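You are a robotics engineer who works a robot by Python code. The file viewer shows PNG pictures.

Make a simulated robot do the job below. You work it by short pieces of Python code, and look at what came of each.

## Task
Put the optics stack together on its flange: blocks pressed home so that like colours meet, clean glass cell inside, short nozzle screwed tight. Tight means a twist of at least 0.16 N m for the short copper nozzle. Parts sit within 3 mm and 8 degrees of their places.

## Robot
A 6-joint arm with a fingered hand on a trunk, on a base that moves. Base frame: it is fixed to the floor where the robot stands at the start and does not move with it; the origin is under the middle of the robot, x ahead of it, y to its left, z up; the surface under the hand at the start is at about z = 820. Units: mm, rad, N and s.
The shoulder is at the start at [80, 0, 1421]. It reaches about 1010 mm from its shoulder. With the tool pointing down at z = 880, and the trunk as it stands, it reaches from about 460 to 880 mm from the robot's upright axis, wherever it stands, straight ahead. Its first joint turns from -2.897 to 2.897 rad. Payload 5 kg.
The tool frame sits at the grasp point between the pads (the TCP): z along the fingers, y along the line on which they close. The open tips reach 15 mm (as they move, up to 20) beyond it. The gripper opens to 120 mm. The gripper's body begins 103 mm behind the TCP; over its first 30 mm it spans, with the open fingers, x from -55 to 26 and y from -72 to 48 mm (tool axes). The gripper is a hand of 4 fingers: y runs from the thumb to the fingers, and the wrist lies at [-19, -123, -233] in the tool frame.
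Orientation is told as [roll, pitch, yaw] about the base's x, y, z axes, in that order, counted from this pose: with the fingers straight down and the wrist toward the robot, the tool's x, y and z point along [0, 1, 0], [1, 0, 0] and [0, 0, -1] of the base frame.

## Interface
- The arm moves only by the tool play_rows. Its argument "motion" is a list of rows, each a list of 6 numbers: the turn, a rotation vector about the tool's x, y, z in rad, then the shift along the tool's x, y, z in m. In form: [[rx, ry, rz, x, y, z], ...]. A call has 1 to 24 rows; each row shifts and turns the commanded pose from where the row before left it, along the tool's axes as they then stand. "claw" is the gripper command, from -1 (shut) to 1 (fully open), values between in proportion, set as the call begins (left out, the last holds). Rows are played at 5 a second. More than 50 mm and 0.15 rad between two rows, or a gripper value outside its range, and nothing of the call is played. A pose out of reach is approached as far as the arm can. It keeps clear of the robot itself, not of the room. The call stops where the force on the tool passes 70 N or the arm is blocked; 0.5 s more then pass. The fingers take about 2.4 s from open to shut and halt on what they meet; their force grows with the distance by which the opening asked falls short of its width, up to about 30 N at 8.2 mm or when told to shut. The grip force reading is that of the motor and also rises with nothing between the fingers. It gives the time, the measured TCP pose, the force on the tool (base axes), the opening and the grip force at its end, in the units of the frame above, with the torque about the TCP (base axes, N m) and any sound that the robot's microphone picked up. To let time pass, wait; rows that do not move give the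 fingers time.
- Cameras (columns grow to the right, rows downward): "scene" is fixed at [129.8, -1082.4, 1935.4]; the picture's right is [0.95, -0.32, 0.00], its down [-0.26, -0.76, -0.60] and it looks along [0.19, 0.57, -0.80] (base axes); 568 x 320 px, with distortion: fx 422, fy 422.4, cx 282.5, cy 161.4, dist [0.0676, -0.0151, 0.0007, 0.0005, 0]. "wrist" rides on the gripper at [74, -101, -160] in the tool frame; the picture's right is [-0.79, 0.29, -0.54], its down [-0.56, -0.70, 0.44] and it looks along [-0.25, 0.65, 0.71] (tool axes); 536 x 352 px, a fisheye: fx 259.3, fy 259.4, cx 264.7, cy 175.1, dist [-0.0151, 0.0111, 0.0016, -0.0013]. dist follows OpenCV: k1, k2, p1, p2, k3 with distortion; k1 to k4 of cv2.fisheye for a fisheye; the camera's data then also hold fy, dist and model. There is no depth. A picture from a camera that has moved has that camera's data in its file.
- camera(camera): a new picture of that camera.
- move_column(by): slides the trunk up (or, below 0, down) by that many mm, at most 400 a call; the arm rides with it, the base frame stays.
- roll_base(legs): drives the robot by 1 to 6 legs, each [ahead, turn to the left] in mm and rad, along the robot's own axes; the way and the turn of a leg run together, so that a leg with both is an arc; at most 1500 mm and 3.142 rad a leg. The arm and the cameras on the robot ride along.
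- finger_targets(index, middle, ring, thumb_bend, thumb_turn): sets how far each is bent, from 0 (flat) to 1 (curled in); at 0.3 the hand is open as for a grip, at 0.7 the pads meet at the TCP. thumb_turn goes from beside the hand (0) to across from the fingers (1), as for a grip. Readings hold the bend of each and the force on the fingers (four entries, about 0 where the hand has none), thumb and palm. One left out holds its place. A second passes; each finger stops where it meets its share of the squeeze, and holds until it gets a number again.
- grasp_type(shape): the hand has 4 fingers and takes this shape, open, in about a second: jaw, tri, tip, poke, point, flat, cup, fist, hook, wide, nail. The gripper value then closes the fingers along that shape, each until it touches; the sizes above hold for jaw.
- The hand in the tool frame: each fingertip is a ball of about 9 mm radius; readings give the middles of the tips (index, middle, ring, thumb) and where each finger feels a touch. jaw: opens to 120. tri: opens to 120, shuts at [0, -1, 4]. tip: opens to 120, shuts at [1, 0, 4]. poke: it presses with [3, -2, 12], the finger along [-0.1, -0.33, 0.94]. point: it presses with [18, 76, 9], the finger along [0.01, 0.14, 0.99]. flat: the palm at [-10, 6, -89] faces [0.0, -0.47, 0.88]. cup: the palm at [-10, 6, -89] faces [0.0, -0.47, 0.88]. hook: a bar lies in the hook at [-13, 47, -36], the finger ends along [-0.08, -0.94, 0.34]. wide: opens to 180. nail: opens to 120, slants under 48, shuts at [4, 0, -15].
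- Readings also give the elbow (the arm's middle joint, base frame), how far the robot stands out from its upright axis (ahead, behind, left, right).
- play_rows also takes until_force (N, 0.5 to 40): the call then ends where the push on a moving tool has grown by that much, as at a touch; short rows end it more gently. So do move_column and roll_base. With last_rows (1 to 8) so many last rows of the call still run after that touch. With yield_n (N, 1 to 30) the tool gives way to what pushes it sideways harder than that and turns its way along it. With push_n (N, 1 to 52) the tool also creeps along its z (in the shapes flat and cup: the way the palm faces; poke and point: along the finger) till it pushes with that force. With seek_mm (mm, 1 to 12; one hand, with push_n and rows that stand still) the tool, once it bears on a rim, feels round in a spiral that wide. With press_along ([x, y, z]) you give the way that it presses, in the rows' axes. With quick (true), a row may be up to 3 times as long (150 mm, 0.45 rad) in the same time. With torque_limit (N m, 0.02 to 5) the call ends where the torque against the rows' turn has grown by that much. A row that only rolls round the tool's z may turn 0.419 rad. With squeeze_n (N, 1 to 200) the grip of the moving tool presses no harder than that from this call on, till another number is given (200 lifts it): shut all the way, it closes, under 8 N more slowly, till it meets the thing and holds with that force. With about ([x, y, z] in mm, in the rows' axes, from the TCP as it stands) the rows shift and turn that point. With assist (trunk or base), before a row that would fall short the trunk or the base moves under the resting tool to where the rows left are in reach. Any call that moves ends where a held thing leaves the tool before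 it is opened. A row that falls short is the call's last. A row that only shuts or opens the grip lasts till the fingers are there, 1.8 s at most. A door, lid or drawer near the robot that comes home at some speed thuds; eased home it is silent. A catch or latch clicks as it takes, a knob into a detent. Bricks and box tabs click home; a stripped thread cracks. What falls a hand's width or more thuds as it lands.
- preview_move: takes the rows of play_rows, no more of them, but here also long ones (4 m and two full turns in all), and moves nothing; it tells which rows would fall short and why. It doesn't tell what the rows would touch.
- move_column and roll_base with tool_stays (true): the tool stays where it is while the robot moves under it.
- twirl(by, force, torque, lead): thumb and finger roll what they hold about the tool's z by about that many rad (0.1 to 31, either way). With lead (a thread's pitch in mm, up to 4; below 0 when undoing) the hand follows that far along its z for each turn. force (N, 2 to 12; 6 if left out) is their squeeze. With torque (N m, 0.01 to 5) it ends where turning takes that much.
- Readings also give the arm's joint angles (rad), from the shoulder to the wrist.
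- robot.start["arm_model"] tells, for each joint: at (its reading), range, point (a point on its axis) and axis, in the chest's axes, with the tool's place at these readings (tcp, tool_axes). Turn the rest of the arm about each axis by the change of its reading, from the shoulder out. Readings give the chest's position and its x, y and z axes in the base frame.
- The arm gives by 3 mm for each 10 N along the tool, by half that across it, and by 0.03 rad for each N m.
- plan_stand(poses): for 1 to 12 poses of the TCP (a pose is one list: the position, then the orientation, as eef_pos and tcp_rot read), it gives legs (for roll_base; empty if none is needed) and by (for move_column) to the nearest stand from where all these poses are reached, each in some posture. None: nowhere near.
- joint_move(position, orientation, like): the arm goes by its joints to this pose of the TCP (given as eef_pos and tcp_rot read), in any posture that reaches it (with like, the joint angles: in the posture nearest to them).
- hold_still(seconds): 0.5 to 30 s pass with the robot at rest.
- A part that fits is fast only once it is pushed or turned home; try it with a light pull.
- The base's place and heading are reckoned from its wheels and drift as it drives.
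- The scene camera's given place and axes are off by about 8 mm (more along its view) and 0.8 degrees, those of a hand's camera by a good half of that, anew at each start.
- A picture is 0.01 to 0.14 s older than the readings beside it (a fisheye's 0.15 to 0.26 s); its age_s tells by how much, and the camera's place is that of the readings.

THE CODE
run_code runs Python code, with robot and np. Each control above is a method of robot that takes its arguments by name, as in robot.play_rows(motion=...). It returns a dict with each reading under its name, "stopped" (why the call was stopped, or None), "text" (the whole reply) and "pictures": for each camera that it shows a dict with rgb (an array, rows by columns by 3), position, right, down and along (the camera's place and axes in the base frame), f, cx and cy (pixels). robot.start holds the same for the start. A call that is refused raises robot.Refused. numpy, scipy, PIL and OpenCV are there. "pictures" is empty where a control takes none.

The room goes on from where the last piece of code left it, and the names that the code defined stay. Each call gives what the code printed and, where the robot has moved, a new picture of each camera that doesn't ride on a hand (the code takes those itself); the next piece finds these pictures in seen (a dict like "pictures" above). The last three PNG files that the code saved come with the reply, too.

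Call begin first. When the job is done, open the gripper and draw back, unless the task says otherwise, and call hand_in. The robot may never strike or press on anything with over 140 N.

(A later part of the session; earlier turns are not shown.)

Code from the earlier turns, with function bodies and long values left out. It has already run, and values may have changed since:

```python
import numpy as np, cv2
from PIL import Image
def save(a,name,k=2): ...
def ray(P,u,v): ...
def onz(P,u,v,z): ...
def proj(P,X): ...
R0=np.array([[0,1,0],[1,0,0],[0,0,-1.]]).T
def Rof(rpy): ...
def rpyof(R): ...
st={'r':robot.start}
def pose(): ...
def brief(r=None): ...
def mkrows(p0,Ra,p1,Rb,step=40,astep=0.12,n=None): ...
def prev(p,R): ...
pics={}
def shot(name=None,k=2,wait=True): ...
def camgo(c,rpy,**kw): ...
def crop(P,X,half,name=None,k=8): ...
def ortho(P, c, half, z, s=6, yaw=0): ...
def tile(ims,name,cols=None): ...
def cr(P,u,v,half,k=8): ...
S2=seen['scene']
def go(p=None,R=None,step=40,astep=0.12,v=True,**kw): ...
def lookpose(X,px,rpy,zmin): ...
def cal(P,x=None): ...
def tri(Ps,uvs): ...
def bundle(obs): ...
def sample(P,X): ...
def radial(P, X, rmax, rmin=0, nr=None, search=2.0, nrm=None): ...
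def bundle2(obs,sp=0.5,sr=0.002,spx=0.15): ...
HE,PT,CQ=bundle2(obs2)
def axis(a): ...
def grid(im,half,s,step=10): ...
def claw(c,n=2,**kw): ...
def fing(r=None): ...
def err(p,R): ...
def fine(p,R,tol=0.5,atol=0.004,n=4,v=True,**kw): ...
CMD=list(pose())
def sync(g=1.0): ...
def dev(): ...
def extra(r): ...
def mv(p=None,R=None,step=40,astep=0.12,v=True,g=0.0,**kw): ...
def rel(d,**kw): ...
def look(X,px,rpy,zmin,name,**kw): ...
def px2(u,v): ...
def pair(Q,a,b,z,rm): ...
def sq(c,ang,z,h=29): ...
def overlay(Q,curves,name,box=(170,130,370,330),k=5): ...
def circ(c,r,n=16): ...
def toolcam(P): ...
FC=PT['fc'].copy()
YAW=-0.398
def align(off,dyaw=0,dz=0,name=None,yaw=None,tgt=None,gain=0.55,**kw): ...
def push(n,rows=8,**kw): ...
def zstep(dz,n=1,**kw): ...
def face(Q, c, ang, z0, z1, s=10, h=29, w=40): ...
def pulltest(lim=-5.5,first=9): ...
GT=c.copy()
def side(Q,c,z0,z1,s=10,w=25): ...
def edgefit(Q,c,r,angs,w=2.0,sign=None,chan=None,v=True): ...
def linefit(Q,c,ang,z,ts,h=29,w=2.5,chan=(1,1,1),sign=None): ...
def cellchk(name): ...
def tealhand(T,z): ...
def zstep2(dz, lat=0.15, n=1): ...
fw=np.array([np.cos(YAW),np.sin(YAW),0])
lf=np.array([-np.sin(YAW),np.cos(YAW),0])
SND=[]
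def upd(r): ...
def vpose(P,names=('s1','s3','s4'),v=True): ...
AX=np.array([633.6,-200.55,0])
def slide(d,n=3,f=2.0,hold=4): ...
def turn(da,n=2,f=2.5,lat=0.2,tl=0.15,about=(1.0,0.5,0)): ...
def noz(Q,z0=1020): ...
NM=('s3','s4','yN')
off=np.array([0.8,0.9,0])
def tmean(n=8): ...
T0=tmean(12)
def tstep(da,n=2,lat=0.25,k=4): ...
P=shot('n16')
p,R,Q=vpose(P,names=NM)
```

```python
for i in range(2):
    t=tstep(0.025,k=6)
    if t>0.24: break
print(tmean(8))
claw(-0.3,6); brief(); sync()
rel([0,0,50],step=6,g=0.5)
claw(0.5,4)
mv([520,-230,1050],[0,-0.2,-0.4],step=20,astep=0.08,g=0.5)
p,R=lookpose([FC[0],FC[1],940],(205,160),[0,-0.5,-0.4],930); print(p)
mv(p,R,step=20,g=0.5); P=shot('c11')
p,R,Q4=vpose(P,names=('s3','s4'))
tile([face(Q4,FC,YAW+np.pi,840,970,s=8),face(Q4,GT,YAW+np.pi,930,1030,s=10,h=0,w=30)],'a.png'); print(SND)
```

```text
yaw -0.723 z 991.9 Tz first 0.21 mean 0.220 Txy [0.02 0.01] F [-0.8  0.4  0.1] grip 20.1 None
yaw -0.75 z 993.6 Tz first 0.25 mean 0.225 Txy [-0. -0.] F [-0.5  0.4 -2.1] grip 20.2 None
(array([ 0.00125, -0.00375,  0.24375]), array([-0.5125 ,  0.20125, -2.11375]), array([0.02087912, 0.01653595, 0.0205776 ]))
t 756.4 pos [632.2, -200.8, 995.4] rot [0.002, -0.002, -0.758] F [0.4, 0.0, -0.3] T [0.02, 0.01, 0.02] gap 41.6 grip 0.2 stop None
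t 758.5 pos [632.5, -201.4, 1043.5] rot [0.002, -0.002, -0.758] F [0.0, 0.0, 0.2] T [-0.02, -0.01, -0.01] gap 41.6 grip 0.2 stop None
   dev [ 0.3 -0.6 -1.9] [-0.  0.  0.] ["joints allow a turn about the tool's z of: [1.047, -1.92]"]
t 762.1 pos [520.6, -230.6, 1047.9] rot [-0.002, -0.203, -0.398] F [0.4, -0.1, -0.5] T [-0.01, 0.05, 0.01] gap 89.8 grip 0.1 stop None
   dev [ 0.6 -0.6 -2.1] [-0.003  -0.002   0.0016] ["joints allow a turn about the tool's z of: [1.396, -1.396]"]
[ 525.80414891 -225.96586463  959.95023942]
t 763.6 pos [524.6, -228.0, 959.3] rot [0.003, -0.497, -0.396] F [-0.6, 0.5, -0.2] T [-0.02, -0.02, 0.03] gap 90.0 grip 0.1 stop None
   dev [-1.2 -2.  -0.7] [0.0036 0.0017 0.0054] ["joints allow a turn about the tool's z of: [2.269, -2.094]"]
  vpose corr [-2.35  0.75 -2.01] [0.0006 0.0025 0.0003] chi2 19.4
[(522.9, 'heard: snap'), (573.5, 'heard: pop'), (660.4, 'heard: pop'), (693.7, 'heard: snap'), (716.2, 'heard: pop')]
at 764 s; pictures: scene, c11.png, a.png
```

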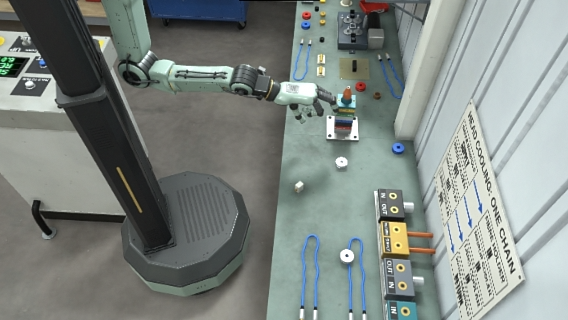

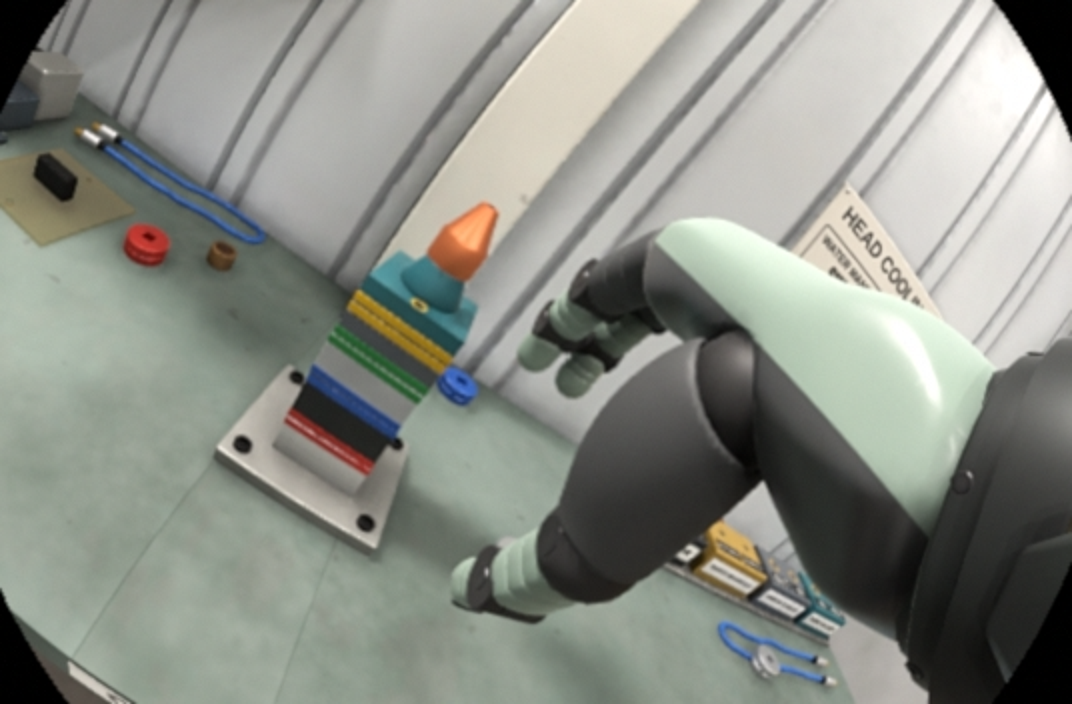

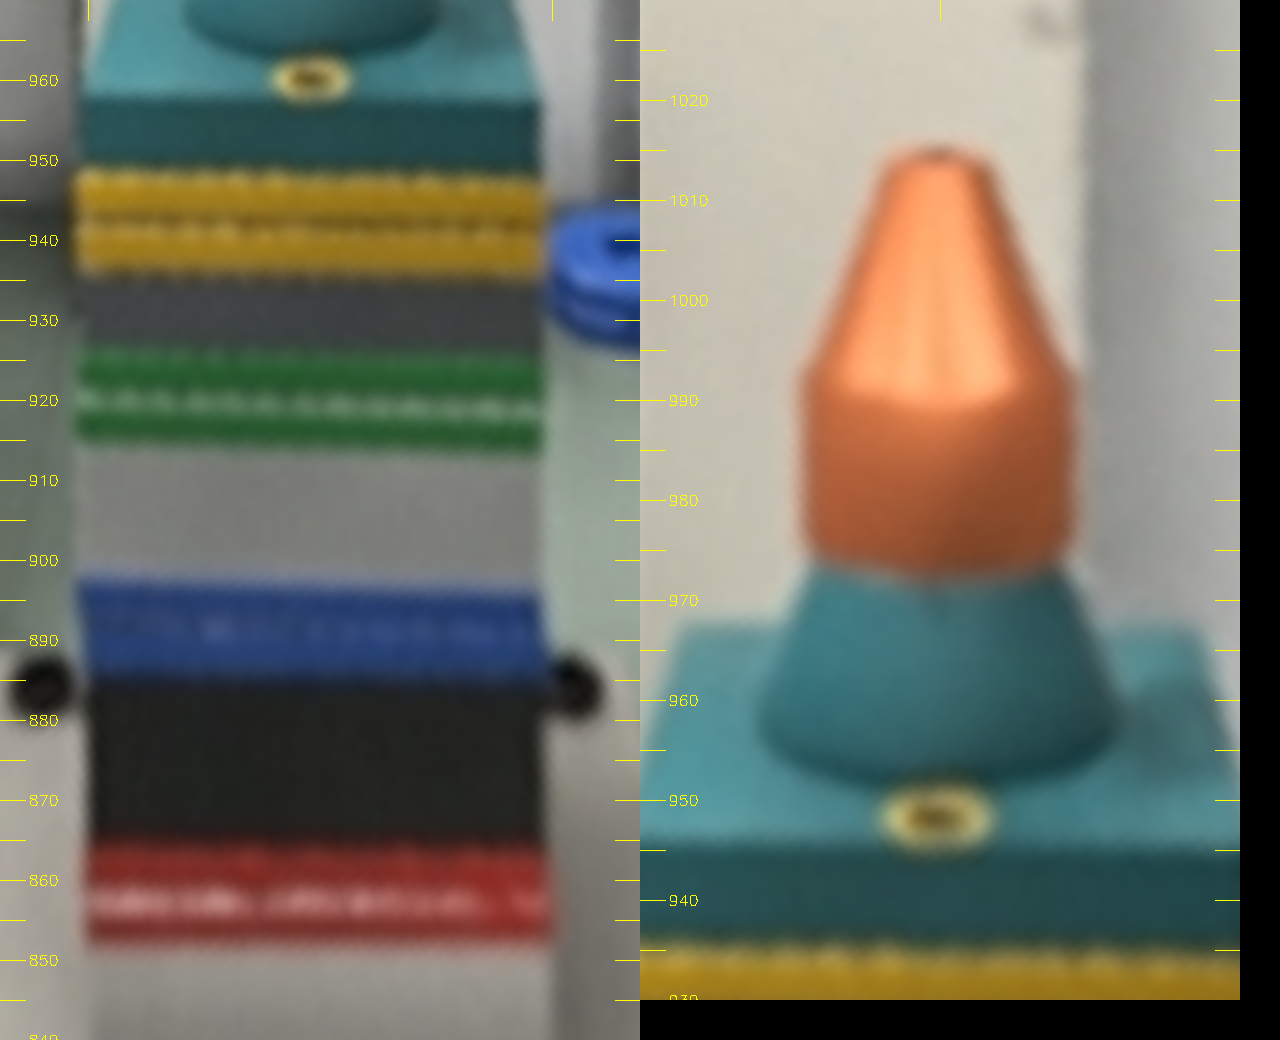

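```python
RB=Rof([0.85,0,YAW]); gD=np.array([GT[0],GT[1],880.])+0.8*fw-2.5*lf
pre=gD-RB[:,2]*110
mv([500,-260,990],[0,-0.2,-0.4],step=20,astep=0.08,g=0.5)
prev(pre,RB)
mv(pre-30*lf+[0,0,15],RB,step=15,astep=0.08,g=0.5)
mv(gD-RB[:,2]*55,RB,step=12,g=0.5)
P=shot('m6'); print(dev(),st['r']['joint angles'],st['r']['elbow'])
```

```text
t 765.3 pos [500.8, -256.6, 989.5] rot [-0.003, -0.201, -0.4] F [0.2, -0.5, -0.5] T [0.02, 0.02, -0.03] gap 90.0 grip 0.0 stop None
   dev [ 0.8  3.4 -0.5] [-0.0031  0.0002 -0.0006] ["joints allow a turn about the tool's z of: [1.745, -1.571]"]
every row is in reach
fingertips at the last pose, as now bent (base frame): [[655.0, -291.0, 959.0], [650.0, -305.0, 941.0], [565.0, -344.0, 972.0], [552.0, -257.0, 950.0]]
t 768.2 pos [591.8, -307.3, 968.6] rot [0.853, 0.001, -0.394] F [-0.5, 0.4, 0.5] T [0.02, 0.01, 0.0] gap 90.0 grip 0.2 stop None
   dev [ 1.7 -0.1  1. ] [ 0.0032 -0.0002  0.004 ] ["joints allow a turn about the tool's z of: [2.269, -0.698]"]
t 770.3 pos [616.4, -241.8, 916.1] rot [0.851, 0.001, -0.394] F [0.0, 0.4, -0.3] T [0.0, 0.02, 0.02] gap 90.0 grip 0.1 stop None
   dev [-1.3 -0.3 -0.2] [0.0013 0.0005 0.004 ] ["joints allow a turn about the tool's z of: [2.269, -0.698]"]
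(array([-0.5, -0.6,  0.2]), array([0.0007, 0.0003, 0.002 ])) [0.81, 0.333, 0.0, 1.197, 0.993, -1.237, -0.316] [196.2, -121.0, 1106.0]
at 771 s; pictures: scene, m6.png
```

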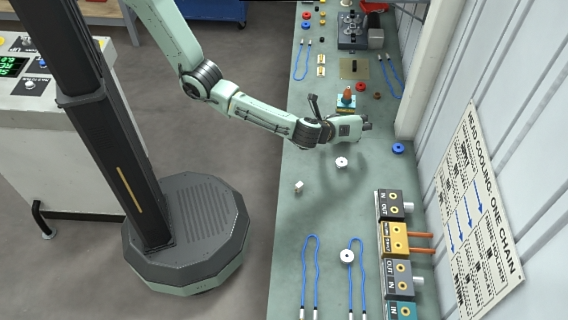

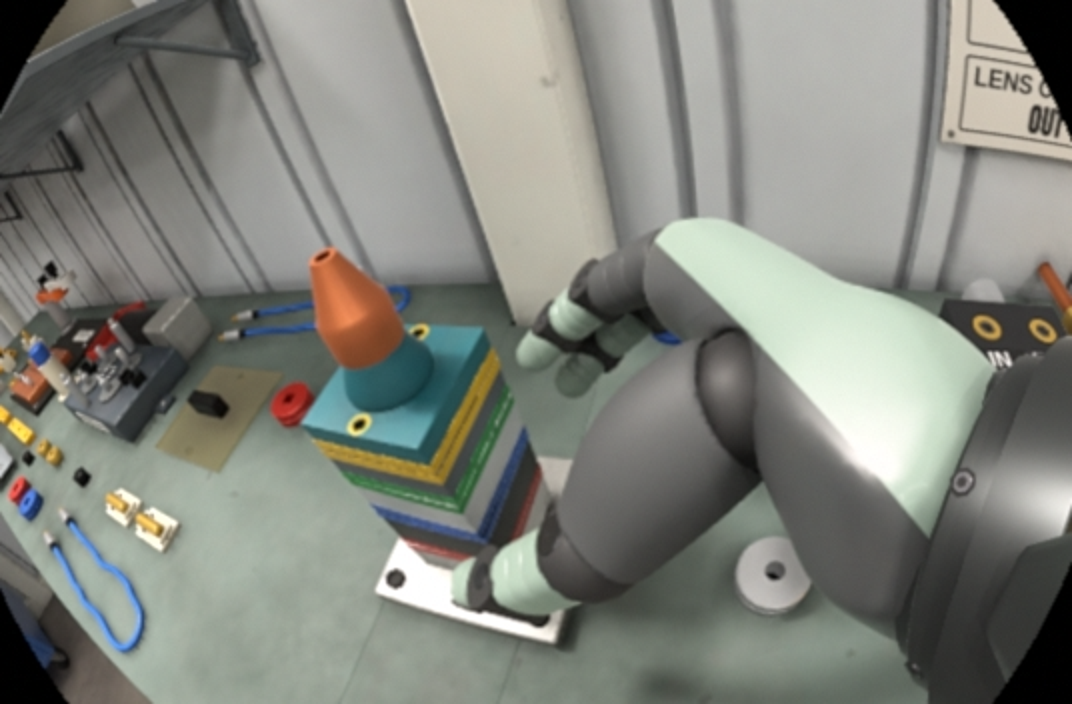

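```python
def repress(g,RB,name,ns=(6,9,13),sq=20):
    n0=len(SND)
    mv(g,RB,step=5,until_force=2.5); fing()
    if st['r']['stopped']: return False
    claw(-1,9,squeeze_n=sq); brief(); fing()
    shot(name)
    dn=[float(x) for x in pose()[1].T@np.array([0,0,-1.])]
    for n in ns:
        r=push(n,6,press_along=dn)
        if len(SND)>n0: break
    print(SND[n0:]); return True
repress(gD,RB,'m7')
```

```text
t 773.5 pos [634.0, -206.9, 880.4] rot [0.851, 0.001, -0.394] F [0.0, 0.2, -0.5] T [0.01, 0.02, 0.0] gap 90.0 grip 0.2 stop None
   dev [ 0.3 -3.5  0.4] [0.0013 0.0005 0.004 ] ["joints allow a turn about the tool's z of: [2.094, -0.524]"]
gap 90.0 grip 0.2 bend [0.4, 0.4, 0.95, 0.4, 0.99] ff [0.1, 0.1, 0.0, 0.1, 0.0, 0.0] tips [[11.7, 52.6, 5.1], [-11.4, 54.1, 5.7], [-32.9, -9.3, -66.4], [0.7, -54.6, 4.3]] []
   >>> 777.0 heard: snap
t 777.0 pos [634.3, -206.8, 880.6] rot [0.853, -0.001, -0.396] F [1.6, 1.0, 0.4] T [-0.01, -0.06, -0.04] gap 50.2 grip 20.0 stop None
gap 50.2 grip 20.0 bend [0.54, 0.54, 1.0, 0.53, 1.0] ff [10.3, 10.4, 0.0, 0.0, 19.0, 0.1] tips [[11.1, 33.3, 5.0], [-12.6, 32.5, 5.4], [-33.0, -5.0, -79.1], [0.0, -38.5, 3.6]] [('touch', [[10.7, 27.3, 4.8], [-12.2, 27.8, 5.5], None, [0.2, -31.2, 2.3]])]
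t 778.9 pos [634.2, -207.1, 880.0] rot [0.853, -0.002, -0.395] F [2.2, -0.2, 7.8] T [0.0, -0.05, 0.05] gap 50.1 grip 19.6 stop None
   ['mean force: [1.87, 0.29, 5.38]', 'touch: [[11.5, 26.9, 4.3], [-11.1, 26.8, 4.6], -, [0.0, -30.5, 3.2]]']
[(777.0, 'heard: snap')]
at 779 s; pictures: scene, m7.png
```

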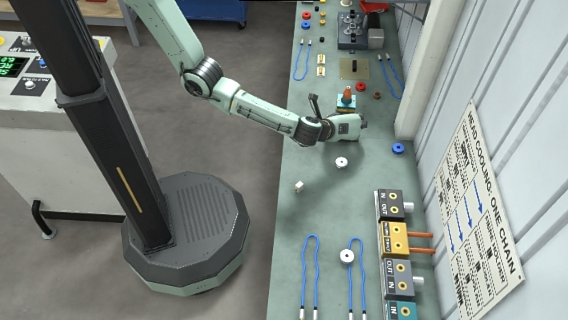

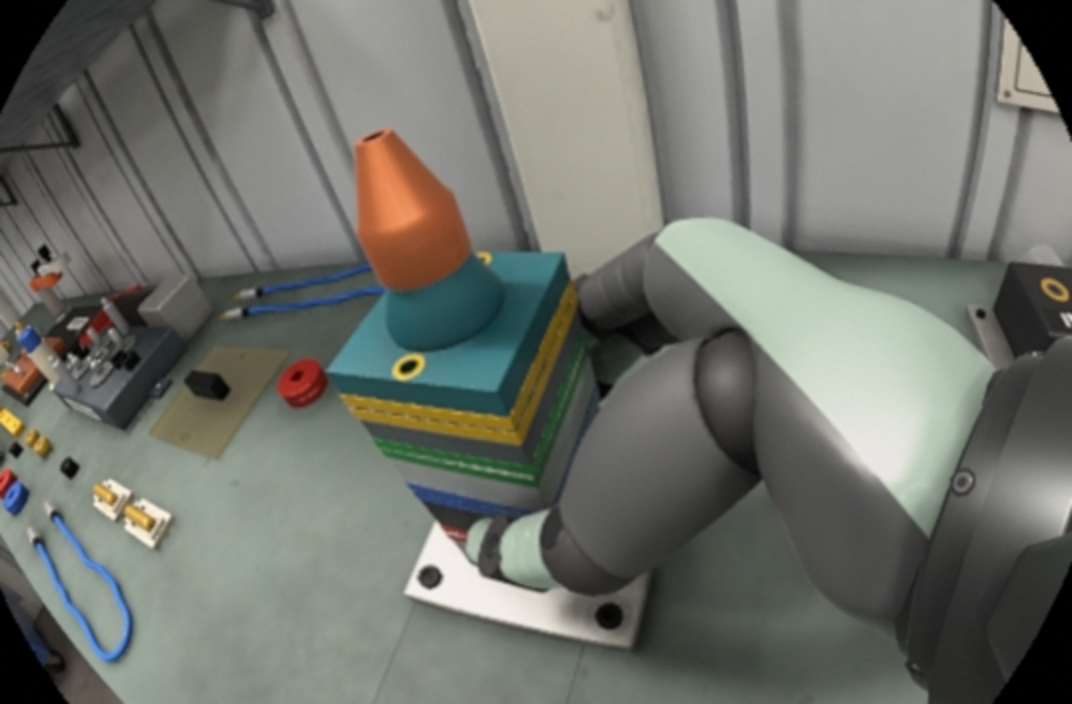

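```python
def prove(lim):
    z0=None; n0=len(SND)
    for i in range(30):
        f=st['r']['mean force'][2]
        r=zstep2(1.2 if f>2 else (0.8 if f>-lim+2.5 else 0.5),lat=0.25)
        if z0 is None and r['mean force'][2]<0: z0=r['eef_pos'][2]
        if r['mean force'][2]<-lim or (z0 and r['eef_pos'][2]>z0+3.5) or len(SND)>n0: break
    T,F,_=tmean(2); print('held',F.round(1),'rise',round(pose()[0][2]-z0,1))
def unload():
    for i in range(14):
        if st['r']['mean force'][2]>-1.5: break
        zstep2(-1.2,lat=0.25)
dn=[float(x) for x in pose()[1].T@np.array([0,0,-1.])]
push(11,6,press_along=dn)
prove(11.2); P=shot('m8'); unload()
tile([cr(pics[k],240,235,55,7) for k in('m7','m8')],'a.png')
```

```text
t 780.3 pos [633.9, -206.1, 878.8] rot [0.853, -0.004, -0.391] F [1.9, 1.2, 11.7] T [0.08, -0.11, 0.03] gap 50.1 grip 20.0 stop None
   ['mean force: [1.79, 0.93, 10.16]', 'touch: [[12.9, 27.0, 5.5], [-11.2, 26.9, 4.8], -, [0.8, -31.4, 3.3]]']
z [633.9, -205.9, 879.1] F [1.75, -0.32, 8.71] T [0.01, -0.05, 0.01] None []
z [634.1, -205.9, 879.2] F [-1.02, -1.5, 6.96] T [0.01, 0.0, -0.05] None []
z [634.7, -204.9, 880.0] F [-0.43, -0.71, 4.8] T [-0.02, -0.01, -0.05] None []
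z [634.7, -204.8, 880.3] F [0.87, 0.18, 1.74] T [-0.03, 0.03, -0.11] None []
z [634.7, -204.8, 880.3] F [0.81, 0.65, 0.9] T [0.01, 0.02, -0.14] None []
z [635.0, -204.7, 880.3] F [-0.23, -1.0, 0.63] T [0.0, 0.1, -0.1] None []
z [634.9, -204.8, 880.5] F [1.7, -1.02, -2.41] T [-0.05, 0.04, -0.09] None []
z [634.8, -206.8, 880.2] F [-0.07, -0.81, -4.55] T [-0.01, 0.07, -0.09] None []
z [635.0, -206.7, 880.6] F [-1.75, -0.6, -8.87] T [-0.02, 0.1, -0.07] None []
z [635.2, -206.4, 880.8] F [-2.43, 0.36, -12.19] T [-0.06, 0.05, -0.06] None []
held [ -2.4   0.7 -12.5] rise 0.3
z [635.0, -206.4, 880.7] F [-1.4, -1.14, -11.42] T [-0.05, 0.07, -0.04] None []
z [634.8, -206.8, 880.3] F [0.6, 1.38, -8.7] T [-0.05, -0.03, -0.02] None []
z [634.8, -206.0, 880.7] F [1.93, 1.89, -0.06] T [-0.06, -0.06, 0.04] None []
at 794 s; pictures: scene, m8.png, a.png
```

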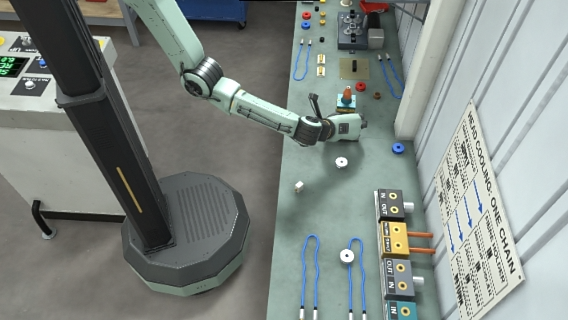

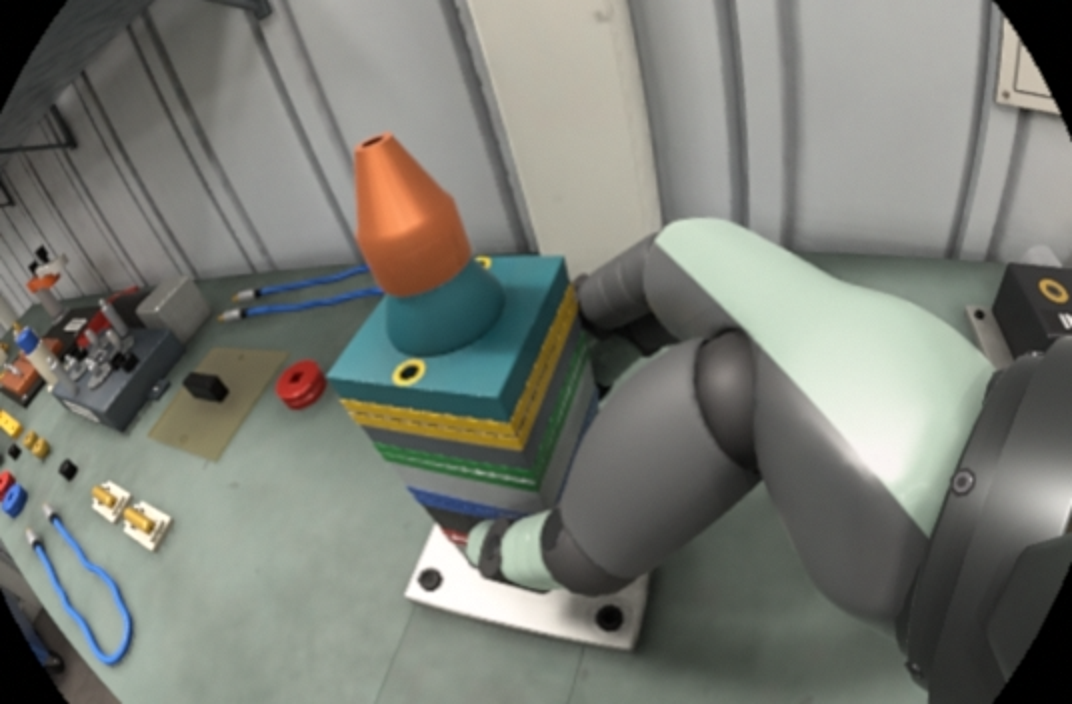

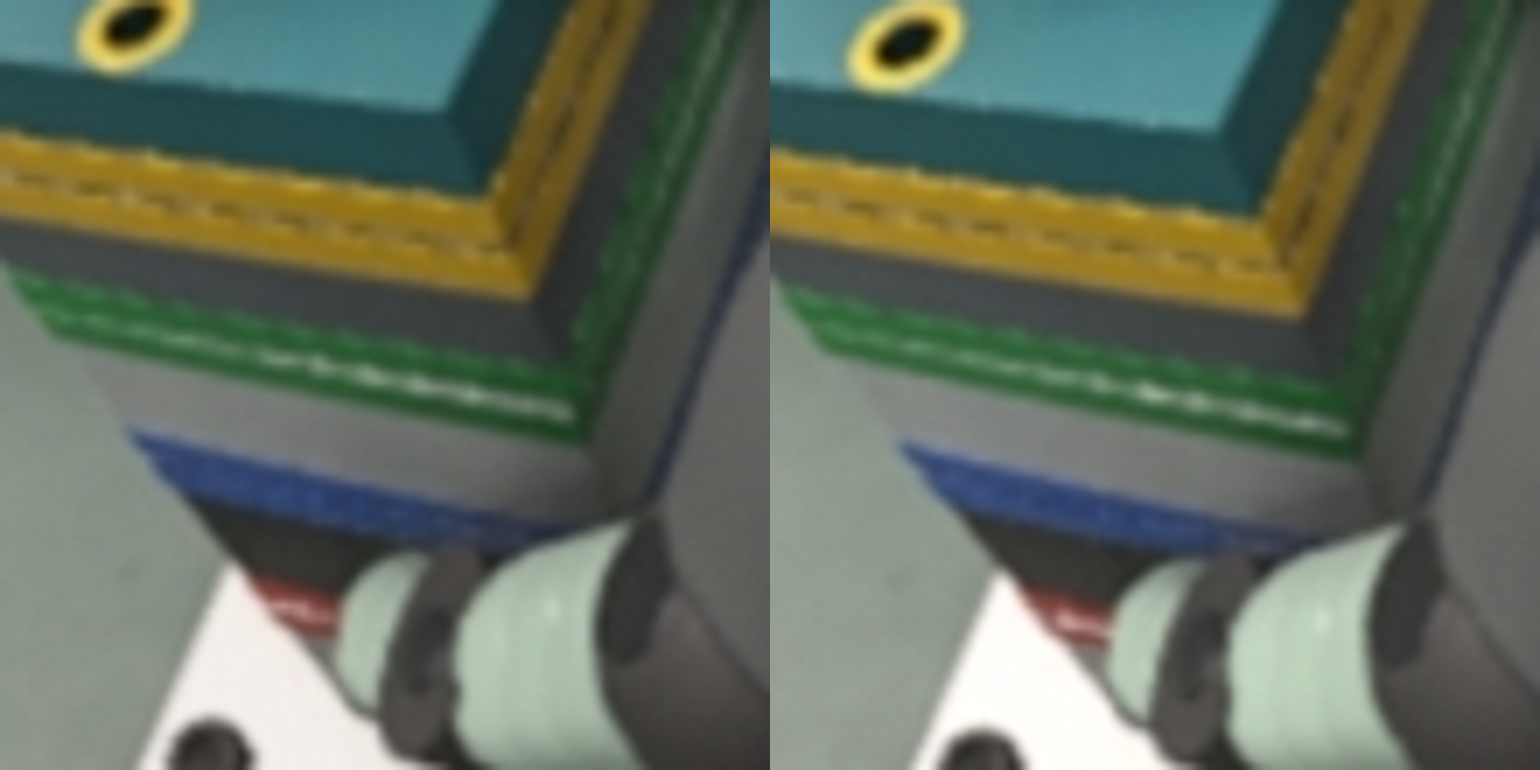

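```python
claw(0.5,6); sync()
gW=np.array([GT[0],GT[1],909.5])+1.0*fw-2.0*lf
mv(gW-8*RB[:,2]+[0,0,-3],RB,step=6,g=0.5)
repress(gW,RB,'m9',ns=(6,9))
```

```text
t 797.8 pos [633.1, -206.9, 910.0] rot [0.851, -0.001, -0.398] F [0.2, 0.3, 0.6] T [0.0, -0.01, 0.03] gap 91.9 grip 0.0 stop None
   dev [ 1.3  1.6 -1.8] [ 0.0005 -0.0013  0.    ] ["joints allow a turn about the tool's z of: [2.269, -0.698]"]
t 798.6 pos [635.8, -203.8, 909.1] rot [0.851, -0.001, -0.398] F [0.4, 0.1, 0.2] T [-0.03, 0.02, 0.0] gap 91.9 grip 0.0 stop None
   dev [ 1.7 -0.8 -0.4] [ 0.0005 -0.0013  0.    ] ["joints allow a turn about the tool's z of: [2.269, -0.698]"]
gap 91.9 grip 0.0 bend [0.4, 0.4, 0.95, 0.39, 0.99] ff [0.1, 0.0, 0.1, 0.0, 0.1, 0.1] tips [[12.6, 52.7, 5.5], [-11.2, 53.9, 5.0], [-33.8, -8.5, -65.5], [0.5, -55.9, 3.8]] []
t 802.4 pos [636.2, -203.9, 908.7] rot [0.853, -0.003, -0.399] F [1.4, 0.2, -0.4] T [0.02, 0.0, -0.05] gap 50.5 grip 19.7 stop None
gap 50.5 grip 19.7 bend [0.54, 0.54, 1.0, 0.53, 1.0] ff [9.7, 10.6, 0.1, 0.0, 19.3, 0.0] tips [[10.8, 33.5, 5.0], [-11.4, 33.1, 4.5], [-32.6, -4.8, -76.5], [-0.3, -38.4, 4.2]] [('touch', [[12.0, 27.1, 5.1], [-10.6, 27.3, 5.2], None, [-0.3, -31.7, 2.8]])]
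   >>> 804.3 heard: snap
t 804.3 pos [635.5, -203.8, 908.2] rot [0.846, -0.003, -0.398] F [1.7, 1.3, 6.1] T [-0.02, -0.09, 0.06] gap 50.5 grip 19.4 stop None
   ['mean force: [1.27, 0.48, 4.69]', 'touch: [[12.1, 27.1, 5.2], [-9.7, 25.7, 4.7], -, [1.2, -32.1, 3.6]]', 'heard: snap']
[(804.3, 'heard: snap')]
at 804 s; pictures: scene, m9.png
```

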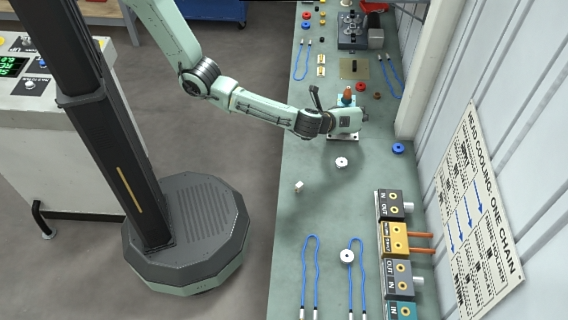

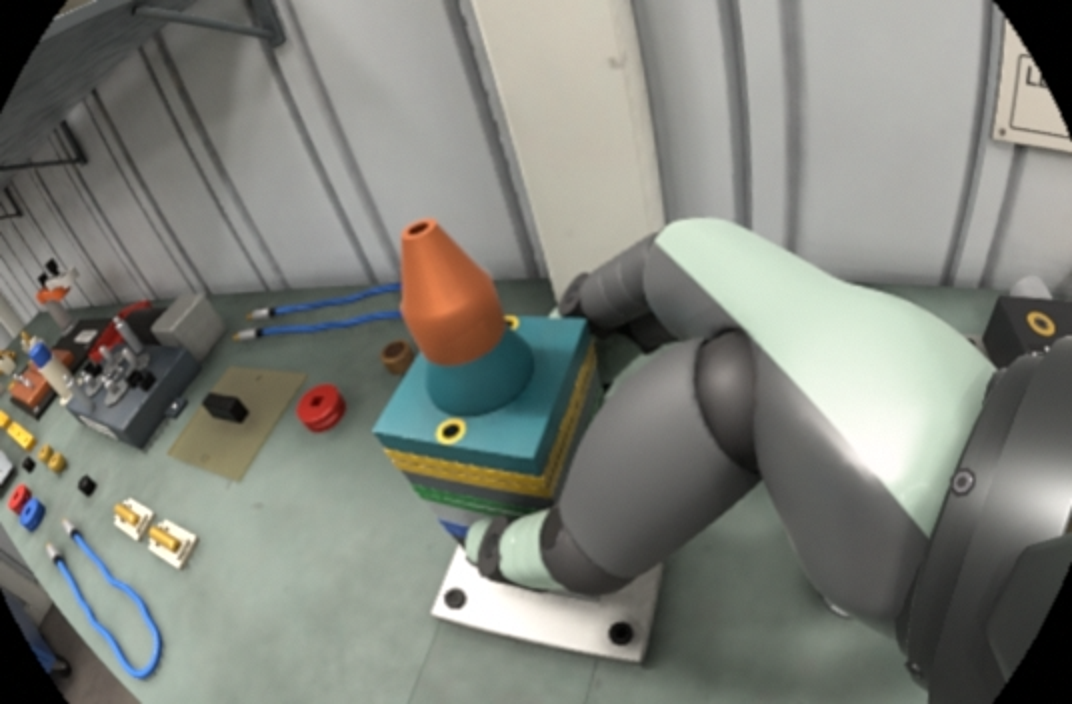

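```python
n0=len(SND)
prove(8.0); unload()
claw(0.5,6); sync(); print(SND[n0:])
RG=Rof([0.5,0,YAW]); gG=np.array([GT[0],GT[1],936.5])+1.0*fw-1.5*lf
mv(gG-15*RG[:,2],RG,step=6,astep=0.06,g=0.5)
if len(SND)==n0: repress(gG,RG,'m10',ns=(6,9),sq=16)
```

```text
z [635.7, -203.7, 908.5] F [-0.09, -0.15, 4.63] T [-0.01, -0.04, 0.0] None []
z [635.3, -203.6, 908.5] F [1.66, 0.25, 2.81] T [-0.03, -0.05, -0.01] None []
z [635.4, -203.4, 908.8] F [0.99, -0.79, 0.96] T [0.01, -0.04, -0.1] None []
z [635.6, -203.1, 908.7] F [0.91, 0.2, 0.06] T [-0.04, -0.02, -0.08] None []
z [634.9, -204.6, 909.0] F [-1.49, 0.18, -0.55] T [-0.03, 0.03, -0.04] None []
z [635.0, -204.4, 909.4] F [-1.48, 0.52, -3.38] T [-0.01, 0.04, -0.1] None []
z [635.0, -204.4, 909.5] F [-2.16, -0.22, -5.39] T [0.0, 0.05, -0.1] None []
z [635.1, -203.2, 909.7] F [0.39, -0.04, -7.1] T [-0.01, 0.01, -0.11] None []
z [635.1, -203.0, 909.8] F [0.67, -1.18, -7.99] T [-0.02, -0.03, -0.07] None []
z [635.2, -202.9, 910.2] F [0.91, -0.46, -10.21] T [-0.05, -0.01, -0.09] None []
held [  0.4  -0.2 -10.4] rise 1.2
z [635.3, -203.8, 910.0] F [0.43, 0.26, -9.28] T [-0.09, -0.01, -0.06] None []
z [636.9, -203.7, 908.4] F [1.38, 0.47, -4.37] T [-0.04, -0.1, -0.03] None []
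z [636.8, -203.7, 908.2] F [2.03, -0.3, -1.99] T [-0.07, -0.11, 0.0] None []
z [635.5, -204.5, 909.9] F [-0.26, -0.62, 0.07] T [-0.01, -0.04, -0.07] None []
[]
t 822.6 pos [632.7, -207.3, 949.5] rot [0.501, -0.001, -0.403] F [-0.9, 0.3, -0.4] T [-0.02, 0.04, 0.0] gap 91.5 grip 0.0 stop None
   dev [ 1.2  1.9 -0.2] [ 0.0005 -0.0013 -0.005 ] ["joints allow a turn about the tool's z of: [1.92, -1.571]"]
t 823.7 pos [634.2, -202.4, 934.7] rot [0.501, -0.002, -0.394] F [0.0, 0.7, 0.5] T [-0.02, -0.01, -0.04] gap 91.5 grip 0.1 stop None
   dev [-0.1  0.1 -1.8] [ 0.0002 -0.0022  0.004 ] ["joints allow a turn about the tool's z of: [2.618, -1.396]"]
gap 91.5 grip 0.1 bend [0.4, 0.4, 0.95, 0.4, 0.99] ff [0.0, 0.0, 0.0, 0.1, 0.0, 0.0] tips [[11.4, 54.1, 4.9], [-12.8, 53.3, 5.2], [-33.3, -8.6, -66.2], [0.5, -54.8, 4.5]] []
t 827.4 pos [634.2, -201.5, 933.5] rot [0.501, -0.003, -0.392] F [2.5, 0.4, 0.3] T [-0.02, -0.05, 0.01] gap 52.0 grip 16.0 stop None
gap 52.0 grip 16.0 bend [0.53, 0.53, 1.0, 0.53, 1.0] ff [8.8, 8.4, 0.0, 0.0, 15.2, 0.1] tips [[10.5, 35.0, 4.6], [-11.3, 34.2, 4.2], [-33.0, -5.3, -77.5], [0.1, -37.2, 3.5]] [('touch', [[11.3, 29.0, 4.8], [-11.1, 27.6, 4.8], None, [-0.3, -29.6, 2.8]])]
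t 829.3 pos [634.3, -202.6, 934.6] rot [0.503, -0.006, -0.391] F [1.9, 0.3, 5.8] T [0.01, -0.03, 0.06] gap 52.0 grip 16.0 stop None
   ['mean force: [2.1, 0.56, 4.72]', 'touch: [[11.4, 28.7, 4.6], [-11.1, 28.3, 5.2], -, [0.0, -30.5, 3.0]]']
t 830.7 pos [634.4, -202.9, 934.4] rot [0.503, -0.007, -0.393] F [1.1, 1.7, 8.1] T [0.01, 0.02, 0.01] gap 51.2 grip 16.2 stop None
   ['mean force: [1.94, 0.47, 8.53]', 'touch: [[10.0, 27.5, 5.0], [-10.3, 27.5, 5.4], -, [-0.2, -29.9, 3.1]]']
[]
at 831 s; pictures: scene, m10.png
```

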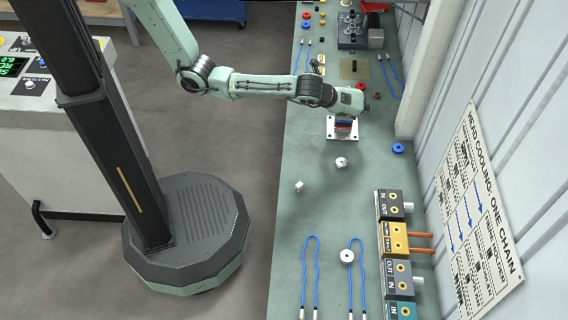

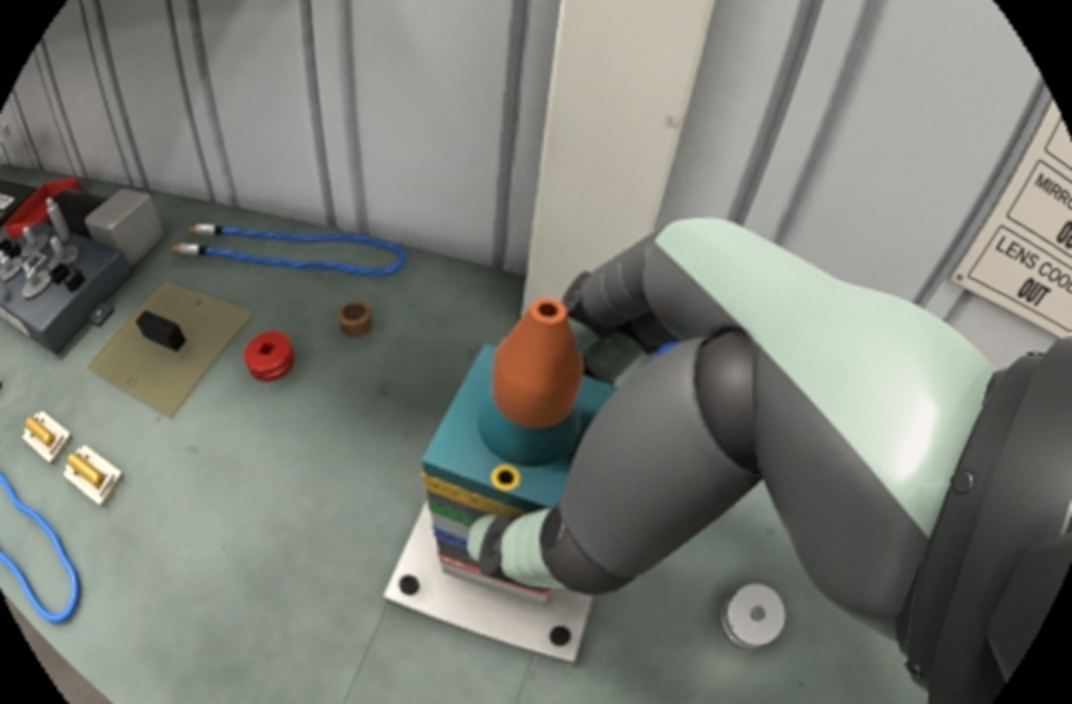

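```python
n0=len(SND)
zstep2(0,lat=0.3)
prove(6.2); unload()
claw(0.5,6); sync(); print(SND[n0:])
mv(gG-70*RG[:,2]-20*lf,RG,step=8,g=0.5)
P=shot('m11')
```

```text
z [634.7, -203.0, 934.4] F [0.43, 1.71, 8.87] T [0.04, 0.06, 0.0] None []
z [634.6, -203.0, 934.5] F [1.48, 1.17, 6.83] T [-0.01, 0.01, -0.01] None []
z [634.6, -202.7, 934.8] F [1.63, -0.12, 4.04] T [-0.04, 0.02, -0.04] None []
z [634.7, -202.9, 934.8] F [0.0, 0.69, 3.89] T [0.01, 0.04, -0.1] None []
z [635.1, -202.8, 933.3] F [-0.36, -1.14, 1.06] T [-0.01, 0.01, -0.12] None []
z [634.6, -202.6, 933.4] F [1.89, -0.94, 0.92] T [-0.02, -0.02, -0.1] None []
z [634.9, -202.4, 933.6] F [0.3, -2.12, -0.08] T [-0.07, -0.04, -0.1] None []
z [634.6, -202.9, 933.7] F [-1.04, -0.78, -1.84] T [-0.05, -0.05, -0.11] None []
z [634.5, -203.0, 933.8] F [-0.58, 0.06, -0.34] T [-0.06, -0.04, -0.07] None []
z [634.6, -203.1, 934.0] F [-0.03, 2.02, -4.0] T [-0.04, -0.04, -0.09] None []
z [634.8, -202.9, 934.1] F [-1.38, 0.85, -4.93] T [-0.01, -0.05, -0.08] None []
z [635.1, -202.9, 936.0] F [-0.54, -0.12, -6.75] T [0.0, -0.02, -0.06] None []
held [-2.1 -0.6 -8.3] rise 2.5
z [635.3, -203.2, 935.8] F [-2.21, 0.3, -4.78] T [0.0, -0.03, -0.02] None []
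z [633.5, -202.7, 935.8] F [0.61, -0.84, -0.42] T [-0.05, -0.03, -0.01] None []
[]
t 852.0 pos [615.1, -252.4, 997.8] rot [0.502, -0.002, -0.397] F [-0.3, -0.9, 0.1] T [0.03, 0.01, -0.03] gap 88.6 grip 0.0 stop None
   dev [ 1.6 -0.5 -0.1] [ 0.0011 -0.0026  0.001 ] ["joints allow a turn about the tool's z of: [1.571, -1.571]"]
at 852 s; pictures: scene, m11.png
```

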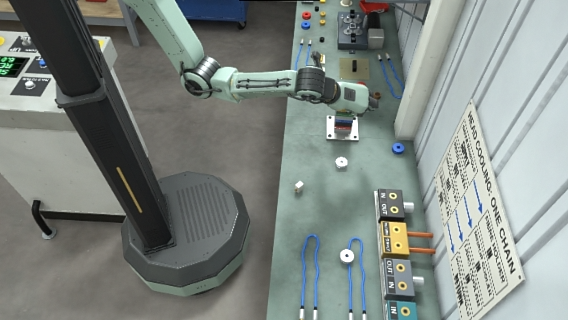

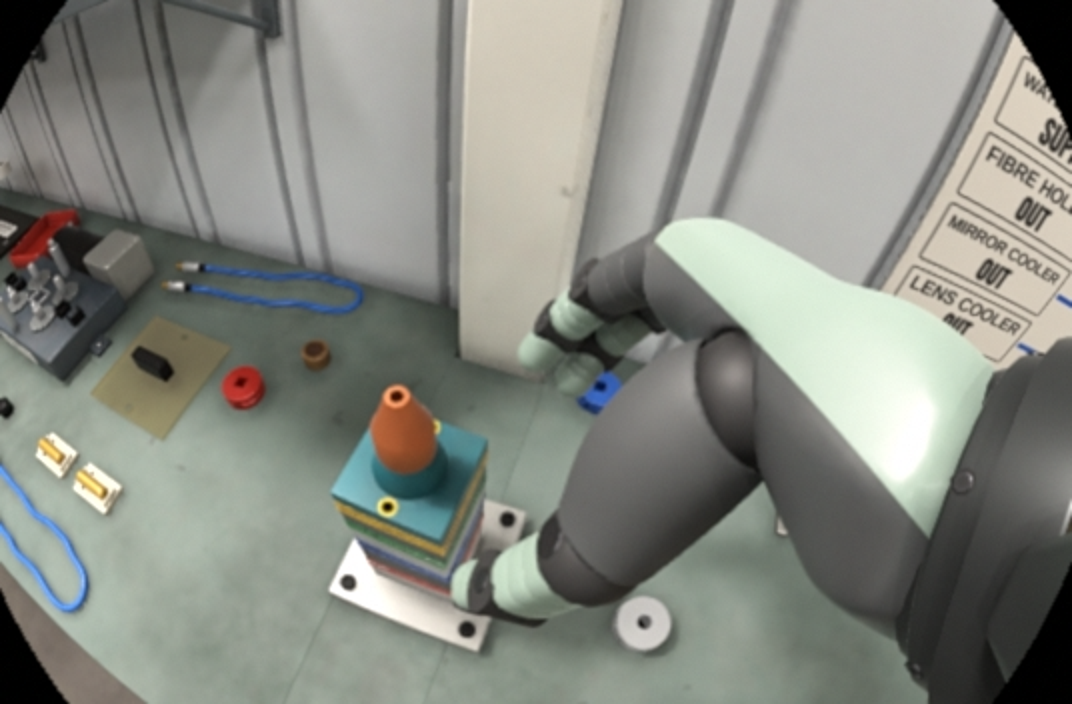

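```python
RT=Rof([0.12,0,YAW]); gT=np.array([GT[0],GT[1],957.5])+0.5*fw-0.5*lf
mv(gT+[0,0,75]-12*lf,RT,step=10,astep=0.06,g=0.5)
mv(gT+[0,0,25],RT,step=8,g=0.5)
n0=len(SND)
repress(gT,RT,'m12',ns=(7,),sq=12)
```

```text
t 854.3 pos [630.6, -212.4, 1032.0] rot [0.113, 0.004, -0.398] F [1.0, 0.1, -0.5] T [-0.01, 0.0, -0.02] gap 87.9 grip 0.0 stop None
   dev [ 1.   0.1 -0.5] [-0.0049  0.0064  0.    ] ["joints allow a turn about the tool's z of: [1.396, -1.745]"]
t 856.1 pos [633.6, -201.2, 983.4] rot [0.115, 0.006, -0.398] F [0.2, -0.3, 0.1] T [-0.01, -0.02, 0.01] gap 87.9 grip 0.0 stop None
   dev [-0.6  0.2  0.9] [-0.0023  0.0075  0.    ] ["joints allow a turn about the tool's z of: [1.571, -2.443]"]
t 857.7 pos [633.3, -200.8, 957.5] rot [0.122, 0.001, -0.399] F [-0.4, -0.1, 0.3] T [-0.02, -0.01, 0.0] gap 87.9 grip 0.0 stop None
   dev [-0.9  0.6  0. ] [ 0.0022  0.0001 -0.001 ] ["joints allow a turn about the tool's z of: [1.745, -2.269]"]
gap 87.9 grip 0.0 bend [0.4, 0.4, 0.95, 0.41, 0.99] ff [0.0, 0.0, 0.0, 0.0, 0.0, 0.0] tips [[10.6, 54.3, 4.7], [-10.9, 53.7, 4.4], [-32.6, -9.2, -66.3], [0.0, -54.4, 3.3]] []
t 861.1 pos [633.5, -200.8, 957.7] rot [0.122, 0.001, -0.399] F [0.4, -0.6, -0.1] T [0.02, 0.02, 0.01] gap 52.2 grip 12.0 stop None
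gap 52.2 grip 12.0 bend [0.52, 0.53, 1.0, 0.53, 1.0] ff [6.2, 5.6, 0.1, 0.1, 10.8, 0.0] tips [[11.2, 35.1, 4.8], [-11.6, 35.3, 4.5], [-33.0, -5.8, -78.6], [0.4, -36.3, 3.8]] [('touch', [[10.9, 29.1, 5.0], [-10.4, 28.5, 4.9], None, [0.0, -29.8, 3.7]])]
t 863.0 pos [634.3, -201.2, 957.0] rot [0.123, -0.005, -0.398] F [1.7, 0.3, 6.7] T [0.03, 0.02, -0.01] gap 52.2 grip 11.9 stop None
   ['mean force: [0.63, 0.11, 5.78]', 'touch: [[11.3, 29.3, 4.7], [-11.2, 28.2, 4.1], -, [-0.6, -30.4, 3.8]]']
[]
at 863 s; pictures: scene, m12.png
```

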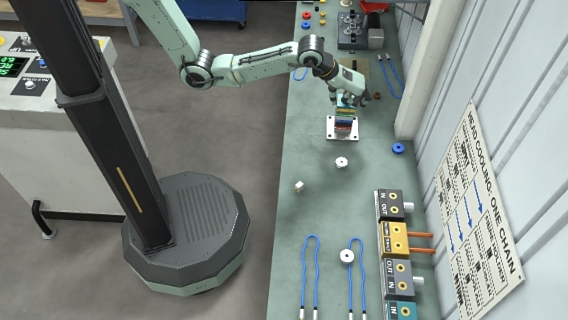

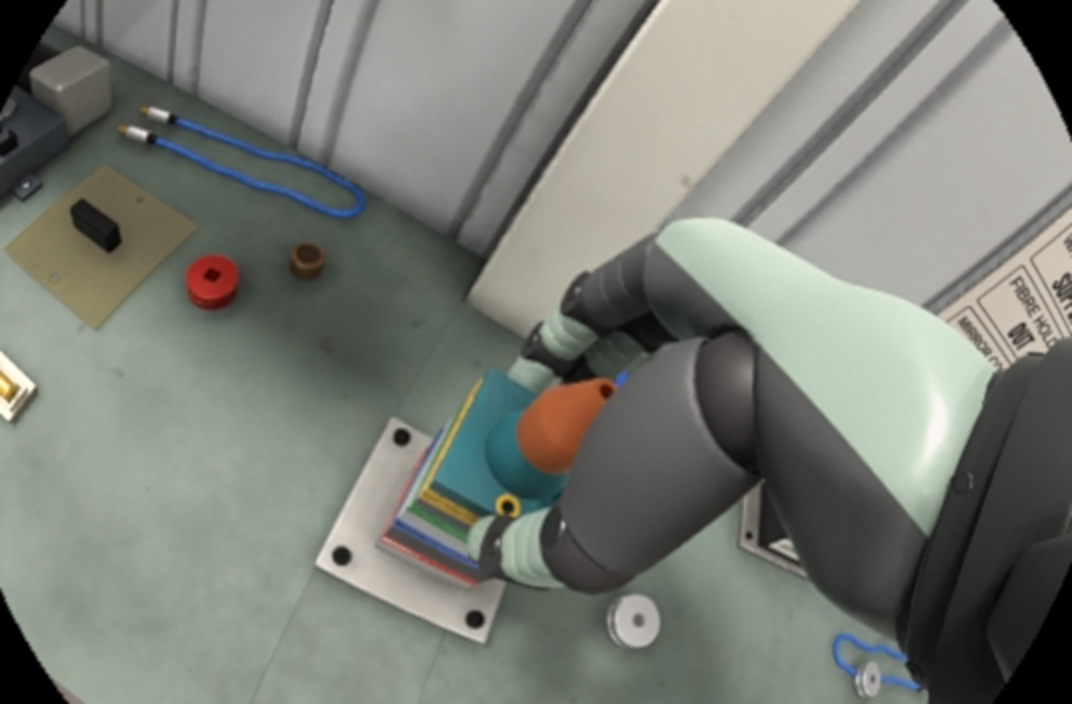

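```python
z0=None
for i in range(24):
    f=st['r']['mean force'][2]
    r=zstep2(0.8 if f>1 else 0.5,lat=0.25)
    if z0 is None and r['mean force'][2]<0: z0=r['eef_pos'][2]
    if r['mean force'][2]<-4.0 or (z0 and r['eef_pos'][2]>z0+3.5) or len(SND)>n0: break
print(tmean(1)[1])
claw(0.5,6); sync(); brief(); print(SND[n0:])
rel([0,0,85],step=10,g=0.5)
```

```text
z [634.4, -200.9, 957.2] F [0.72, -0.72, 4.84] T [0.0, -0.01, -0.03] None []
z [634.3, -201.0, 957.3] F [1.83, -0.97, 4.03] T [0.01, 0.03, -0.04] None []
z [634.4, -201.0, 957.4] F [0.29, -0.39, 2.53] T [0.04, 0.02, -0.02] None []
z [634.3, -201.2, 959.1] F [0.23, 0.39, 1.28] T [0.02, 0.02, -0.01] None []
z [634.4, -201.2, 959.4] F [0.28, -0.02, 0.44] T [0.02, 0.01, -0.02] None []
z [634.4, -201.2, 959.6] F [-0.26, 0.38, -0.03] T [0.01, 0.01, -0.03] None []
z [634.4, -201.2, 959.5] F [-0.55, 0.3, -0.03] T [0.04, 0.01, -0.02] None []
z [635.1, -201.6, 958.0] F [-0.87, -1.17, -0.78] T [0.02, 0.02, -0.1] None []
z [635.1, -201.7, 958.0] F [-1.22, -0.64, -1.53] T [0.01, 0.01, -0.06] None []
z [634.7, -201.7, 958.3] F [0.31, -0.84, -2.73] T [-0.03, 0.01, -0.05] None []
z [634.7, -201.7, 958.3] F [0.56, -0.32, -2.71] T [0.0, 0.01, -0.03] None []
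z [634.9, -201.8, 958.4] F [-0.55, -0.05, -3.45] T [0.02, 0.03, -0.02] None []
z [634.2, -200.6, 959.0] F [1.14, -0.44, -5.19] T [-0.05, 0.0, -0.05] None []
[ 0.28 -0.28 -5.22]
t 879.0 pos [633.8, -200.6, 958.8] rot [0.122, 0.0, -0.397] F [-0.7, -0.4, -0.1] T [0.01, -0.03, 0.02] gap 91.1 grip 0.1 stop None
[]
t 881.2 pos [634.9, -202.9, 1046.4] rot [0.122, -0.002, -0.398] F [-1.3, 1.1, -0.1] T [-0.01, -0.01, 0.0] gap 91.1 grip 0.1 stop None
   dev [ 1.1 -2.3  2.6] [-0.0008 -0.0018 -0.001 ] ["joints allow a turn about the tool's z of: [1.222, -1.745]"]
at 881 s; pictures: scene
```

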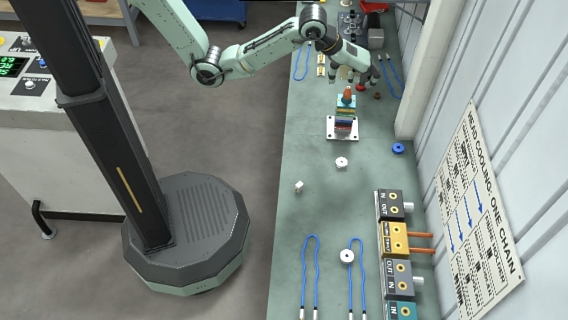

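```python
mv([520,-230,1050],[0,-0.2,-0.4],step=20,astep=0.08,g=0.5)
p,R=lookpose([FC[0],FC[1],940],(205,160),[0,-0.5,-0.4],930)
mv(p,R,step=20,g=0.5); P=shot('z1')
p,R,Q5=vpose(P,names=('s3','s4'))
tile([face(Q5,FC,YAW+np.pi,840,970,s=8),face(Q5,GT,YAW+np.pi,930,1030,s=10,h=0,w=30)],'a.png')
mv([510,-250,1050],[0,-0.1,-0.4],step=20,astep=0.08,g=0.5)
look([FC[0],FC[1],990],(170,250),[0,0.05,-0.4],1045,'z2',g=0.5)
p,R,Q6=vpose(pics['z2'],names=('s3','s4'))
a=radial(Q6,PT['yN'],5); print('near ring',a.round(1),PT['yN'].round(1)); noz(Q6,1015)
claw(1,6)
mv([500,-200,1080],[0,0,-0.3],step=25)
upd(robot.hold_still(seconds=2)); print(SND)
S9=robot.camera(camera='scene')['pictures']['scene']
tile([Image.fromarray(x['rgb'][20:320,270:450]).resize((630,1050),Image.BICUBIC) for x in (S2,S9)],'b.png')
```

```text
t 882.9 pos [519.2, -230.2, 1050.4] rot [0.005, -0.199, -0.397] F [0.8, 0.1, -0.3] T [-0.02, -0.02, 0.0] gap 91.1 grip 0.1 stop None
   dev [-0.8 -0.2  0.4] [ 0.0049 -0.001   0.004 ] ["joints allow a turn about the tool's z of: [1.396, -1.396]"]
t 884.3 pos [524.7, -227.3, 960.3] rot [0.002, -0.5, -0.402] F [0.4, -0.2, -0.2] T [-0.02, -0.01, -0.03] gap 91.1 grip 0.1 stop None
   dev [-1.4 -1.2  0.5] [ 0.0016 -0.0007 -0.001 ] ["joints allow a turn about the tool's z of: [2.269, -2.094]"]
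  vpose corr [-0.93  1.22 -0.46] [0.0013 0.0007 0.0002] chi2 6.6
t 886.4 pos [508.5, -249.5, 1053.4] rot [-0.004, -0.104, -0.405] F [0.0, -0.2, 0.4] T [0.01, -0.04, 0.0] gap 91.1 grip 0.2 stop None
   dev [-1.5  0.5  3.4] [-0.0052 -0.0021 -0.0054] ["joints allow a turn about the tool's z of: [1.396, -1.222]"]
t 888.3 pos [648.9, -261.3, 1053.3] rot [0.005, 0.056, -0.399] F [0.4, 0.3, -0.7] T [-0.02, 0.0, -0.01] gap 91.1 grip 0.1 stop None
   dev [ 0.9 -0.1  0.5] [0.0069 0.0036 0.0007] ["joints allow a turn about the tool's z of: [1.571, -2.094]"]
  vpose corr [-0.3   0.04  0.14] [ 0.0001  0.0005 -0.0001] chi2 0.5
near ring [ 612.  -190.8  957.7] [ 611.4 -191.3  957.7]
  nozzle tip on axis z 1016.2, side miss 0.2
t 893.7 pos [501.4, -200.8, 1080.0] rot [-0.003, 0.0, -0.299] F [-0.4, -0.5, 0.8] T [0.01, -0.01, -0.01] gap 115.5 grip 0.0 stop None
   dev [ 1.4 -0.8  0. ] [-0.0029  0.0009  0.001 ] ["joints allow a turn about the tool's z of: [1.047, -0.698]"]
[(522.9, 'heard: snap'), (573.5, 'heard: pop'), (660.4, 'heard: pop'), (693.7, 'heard: snap'), (716.2, 'heard: pop'), (777.0, 'heard: snap'), (804.3, 'heard: snap')]
at 896 s; pictures: scene, a.png, z2.png, b.png
```

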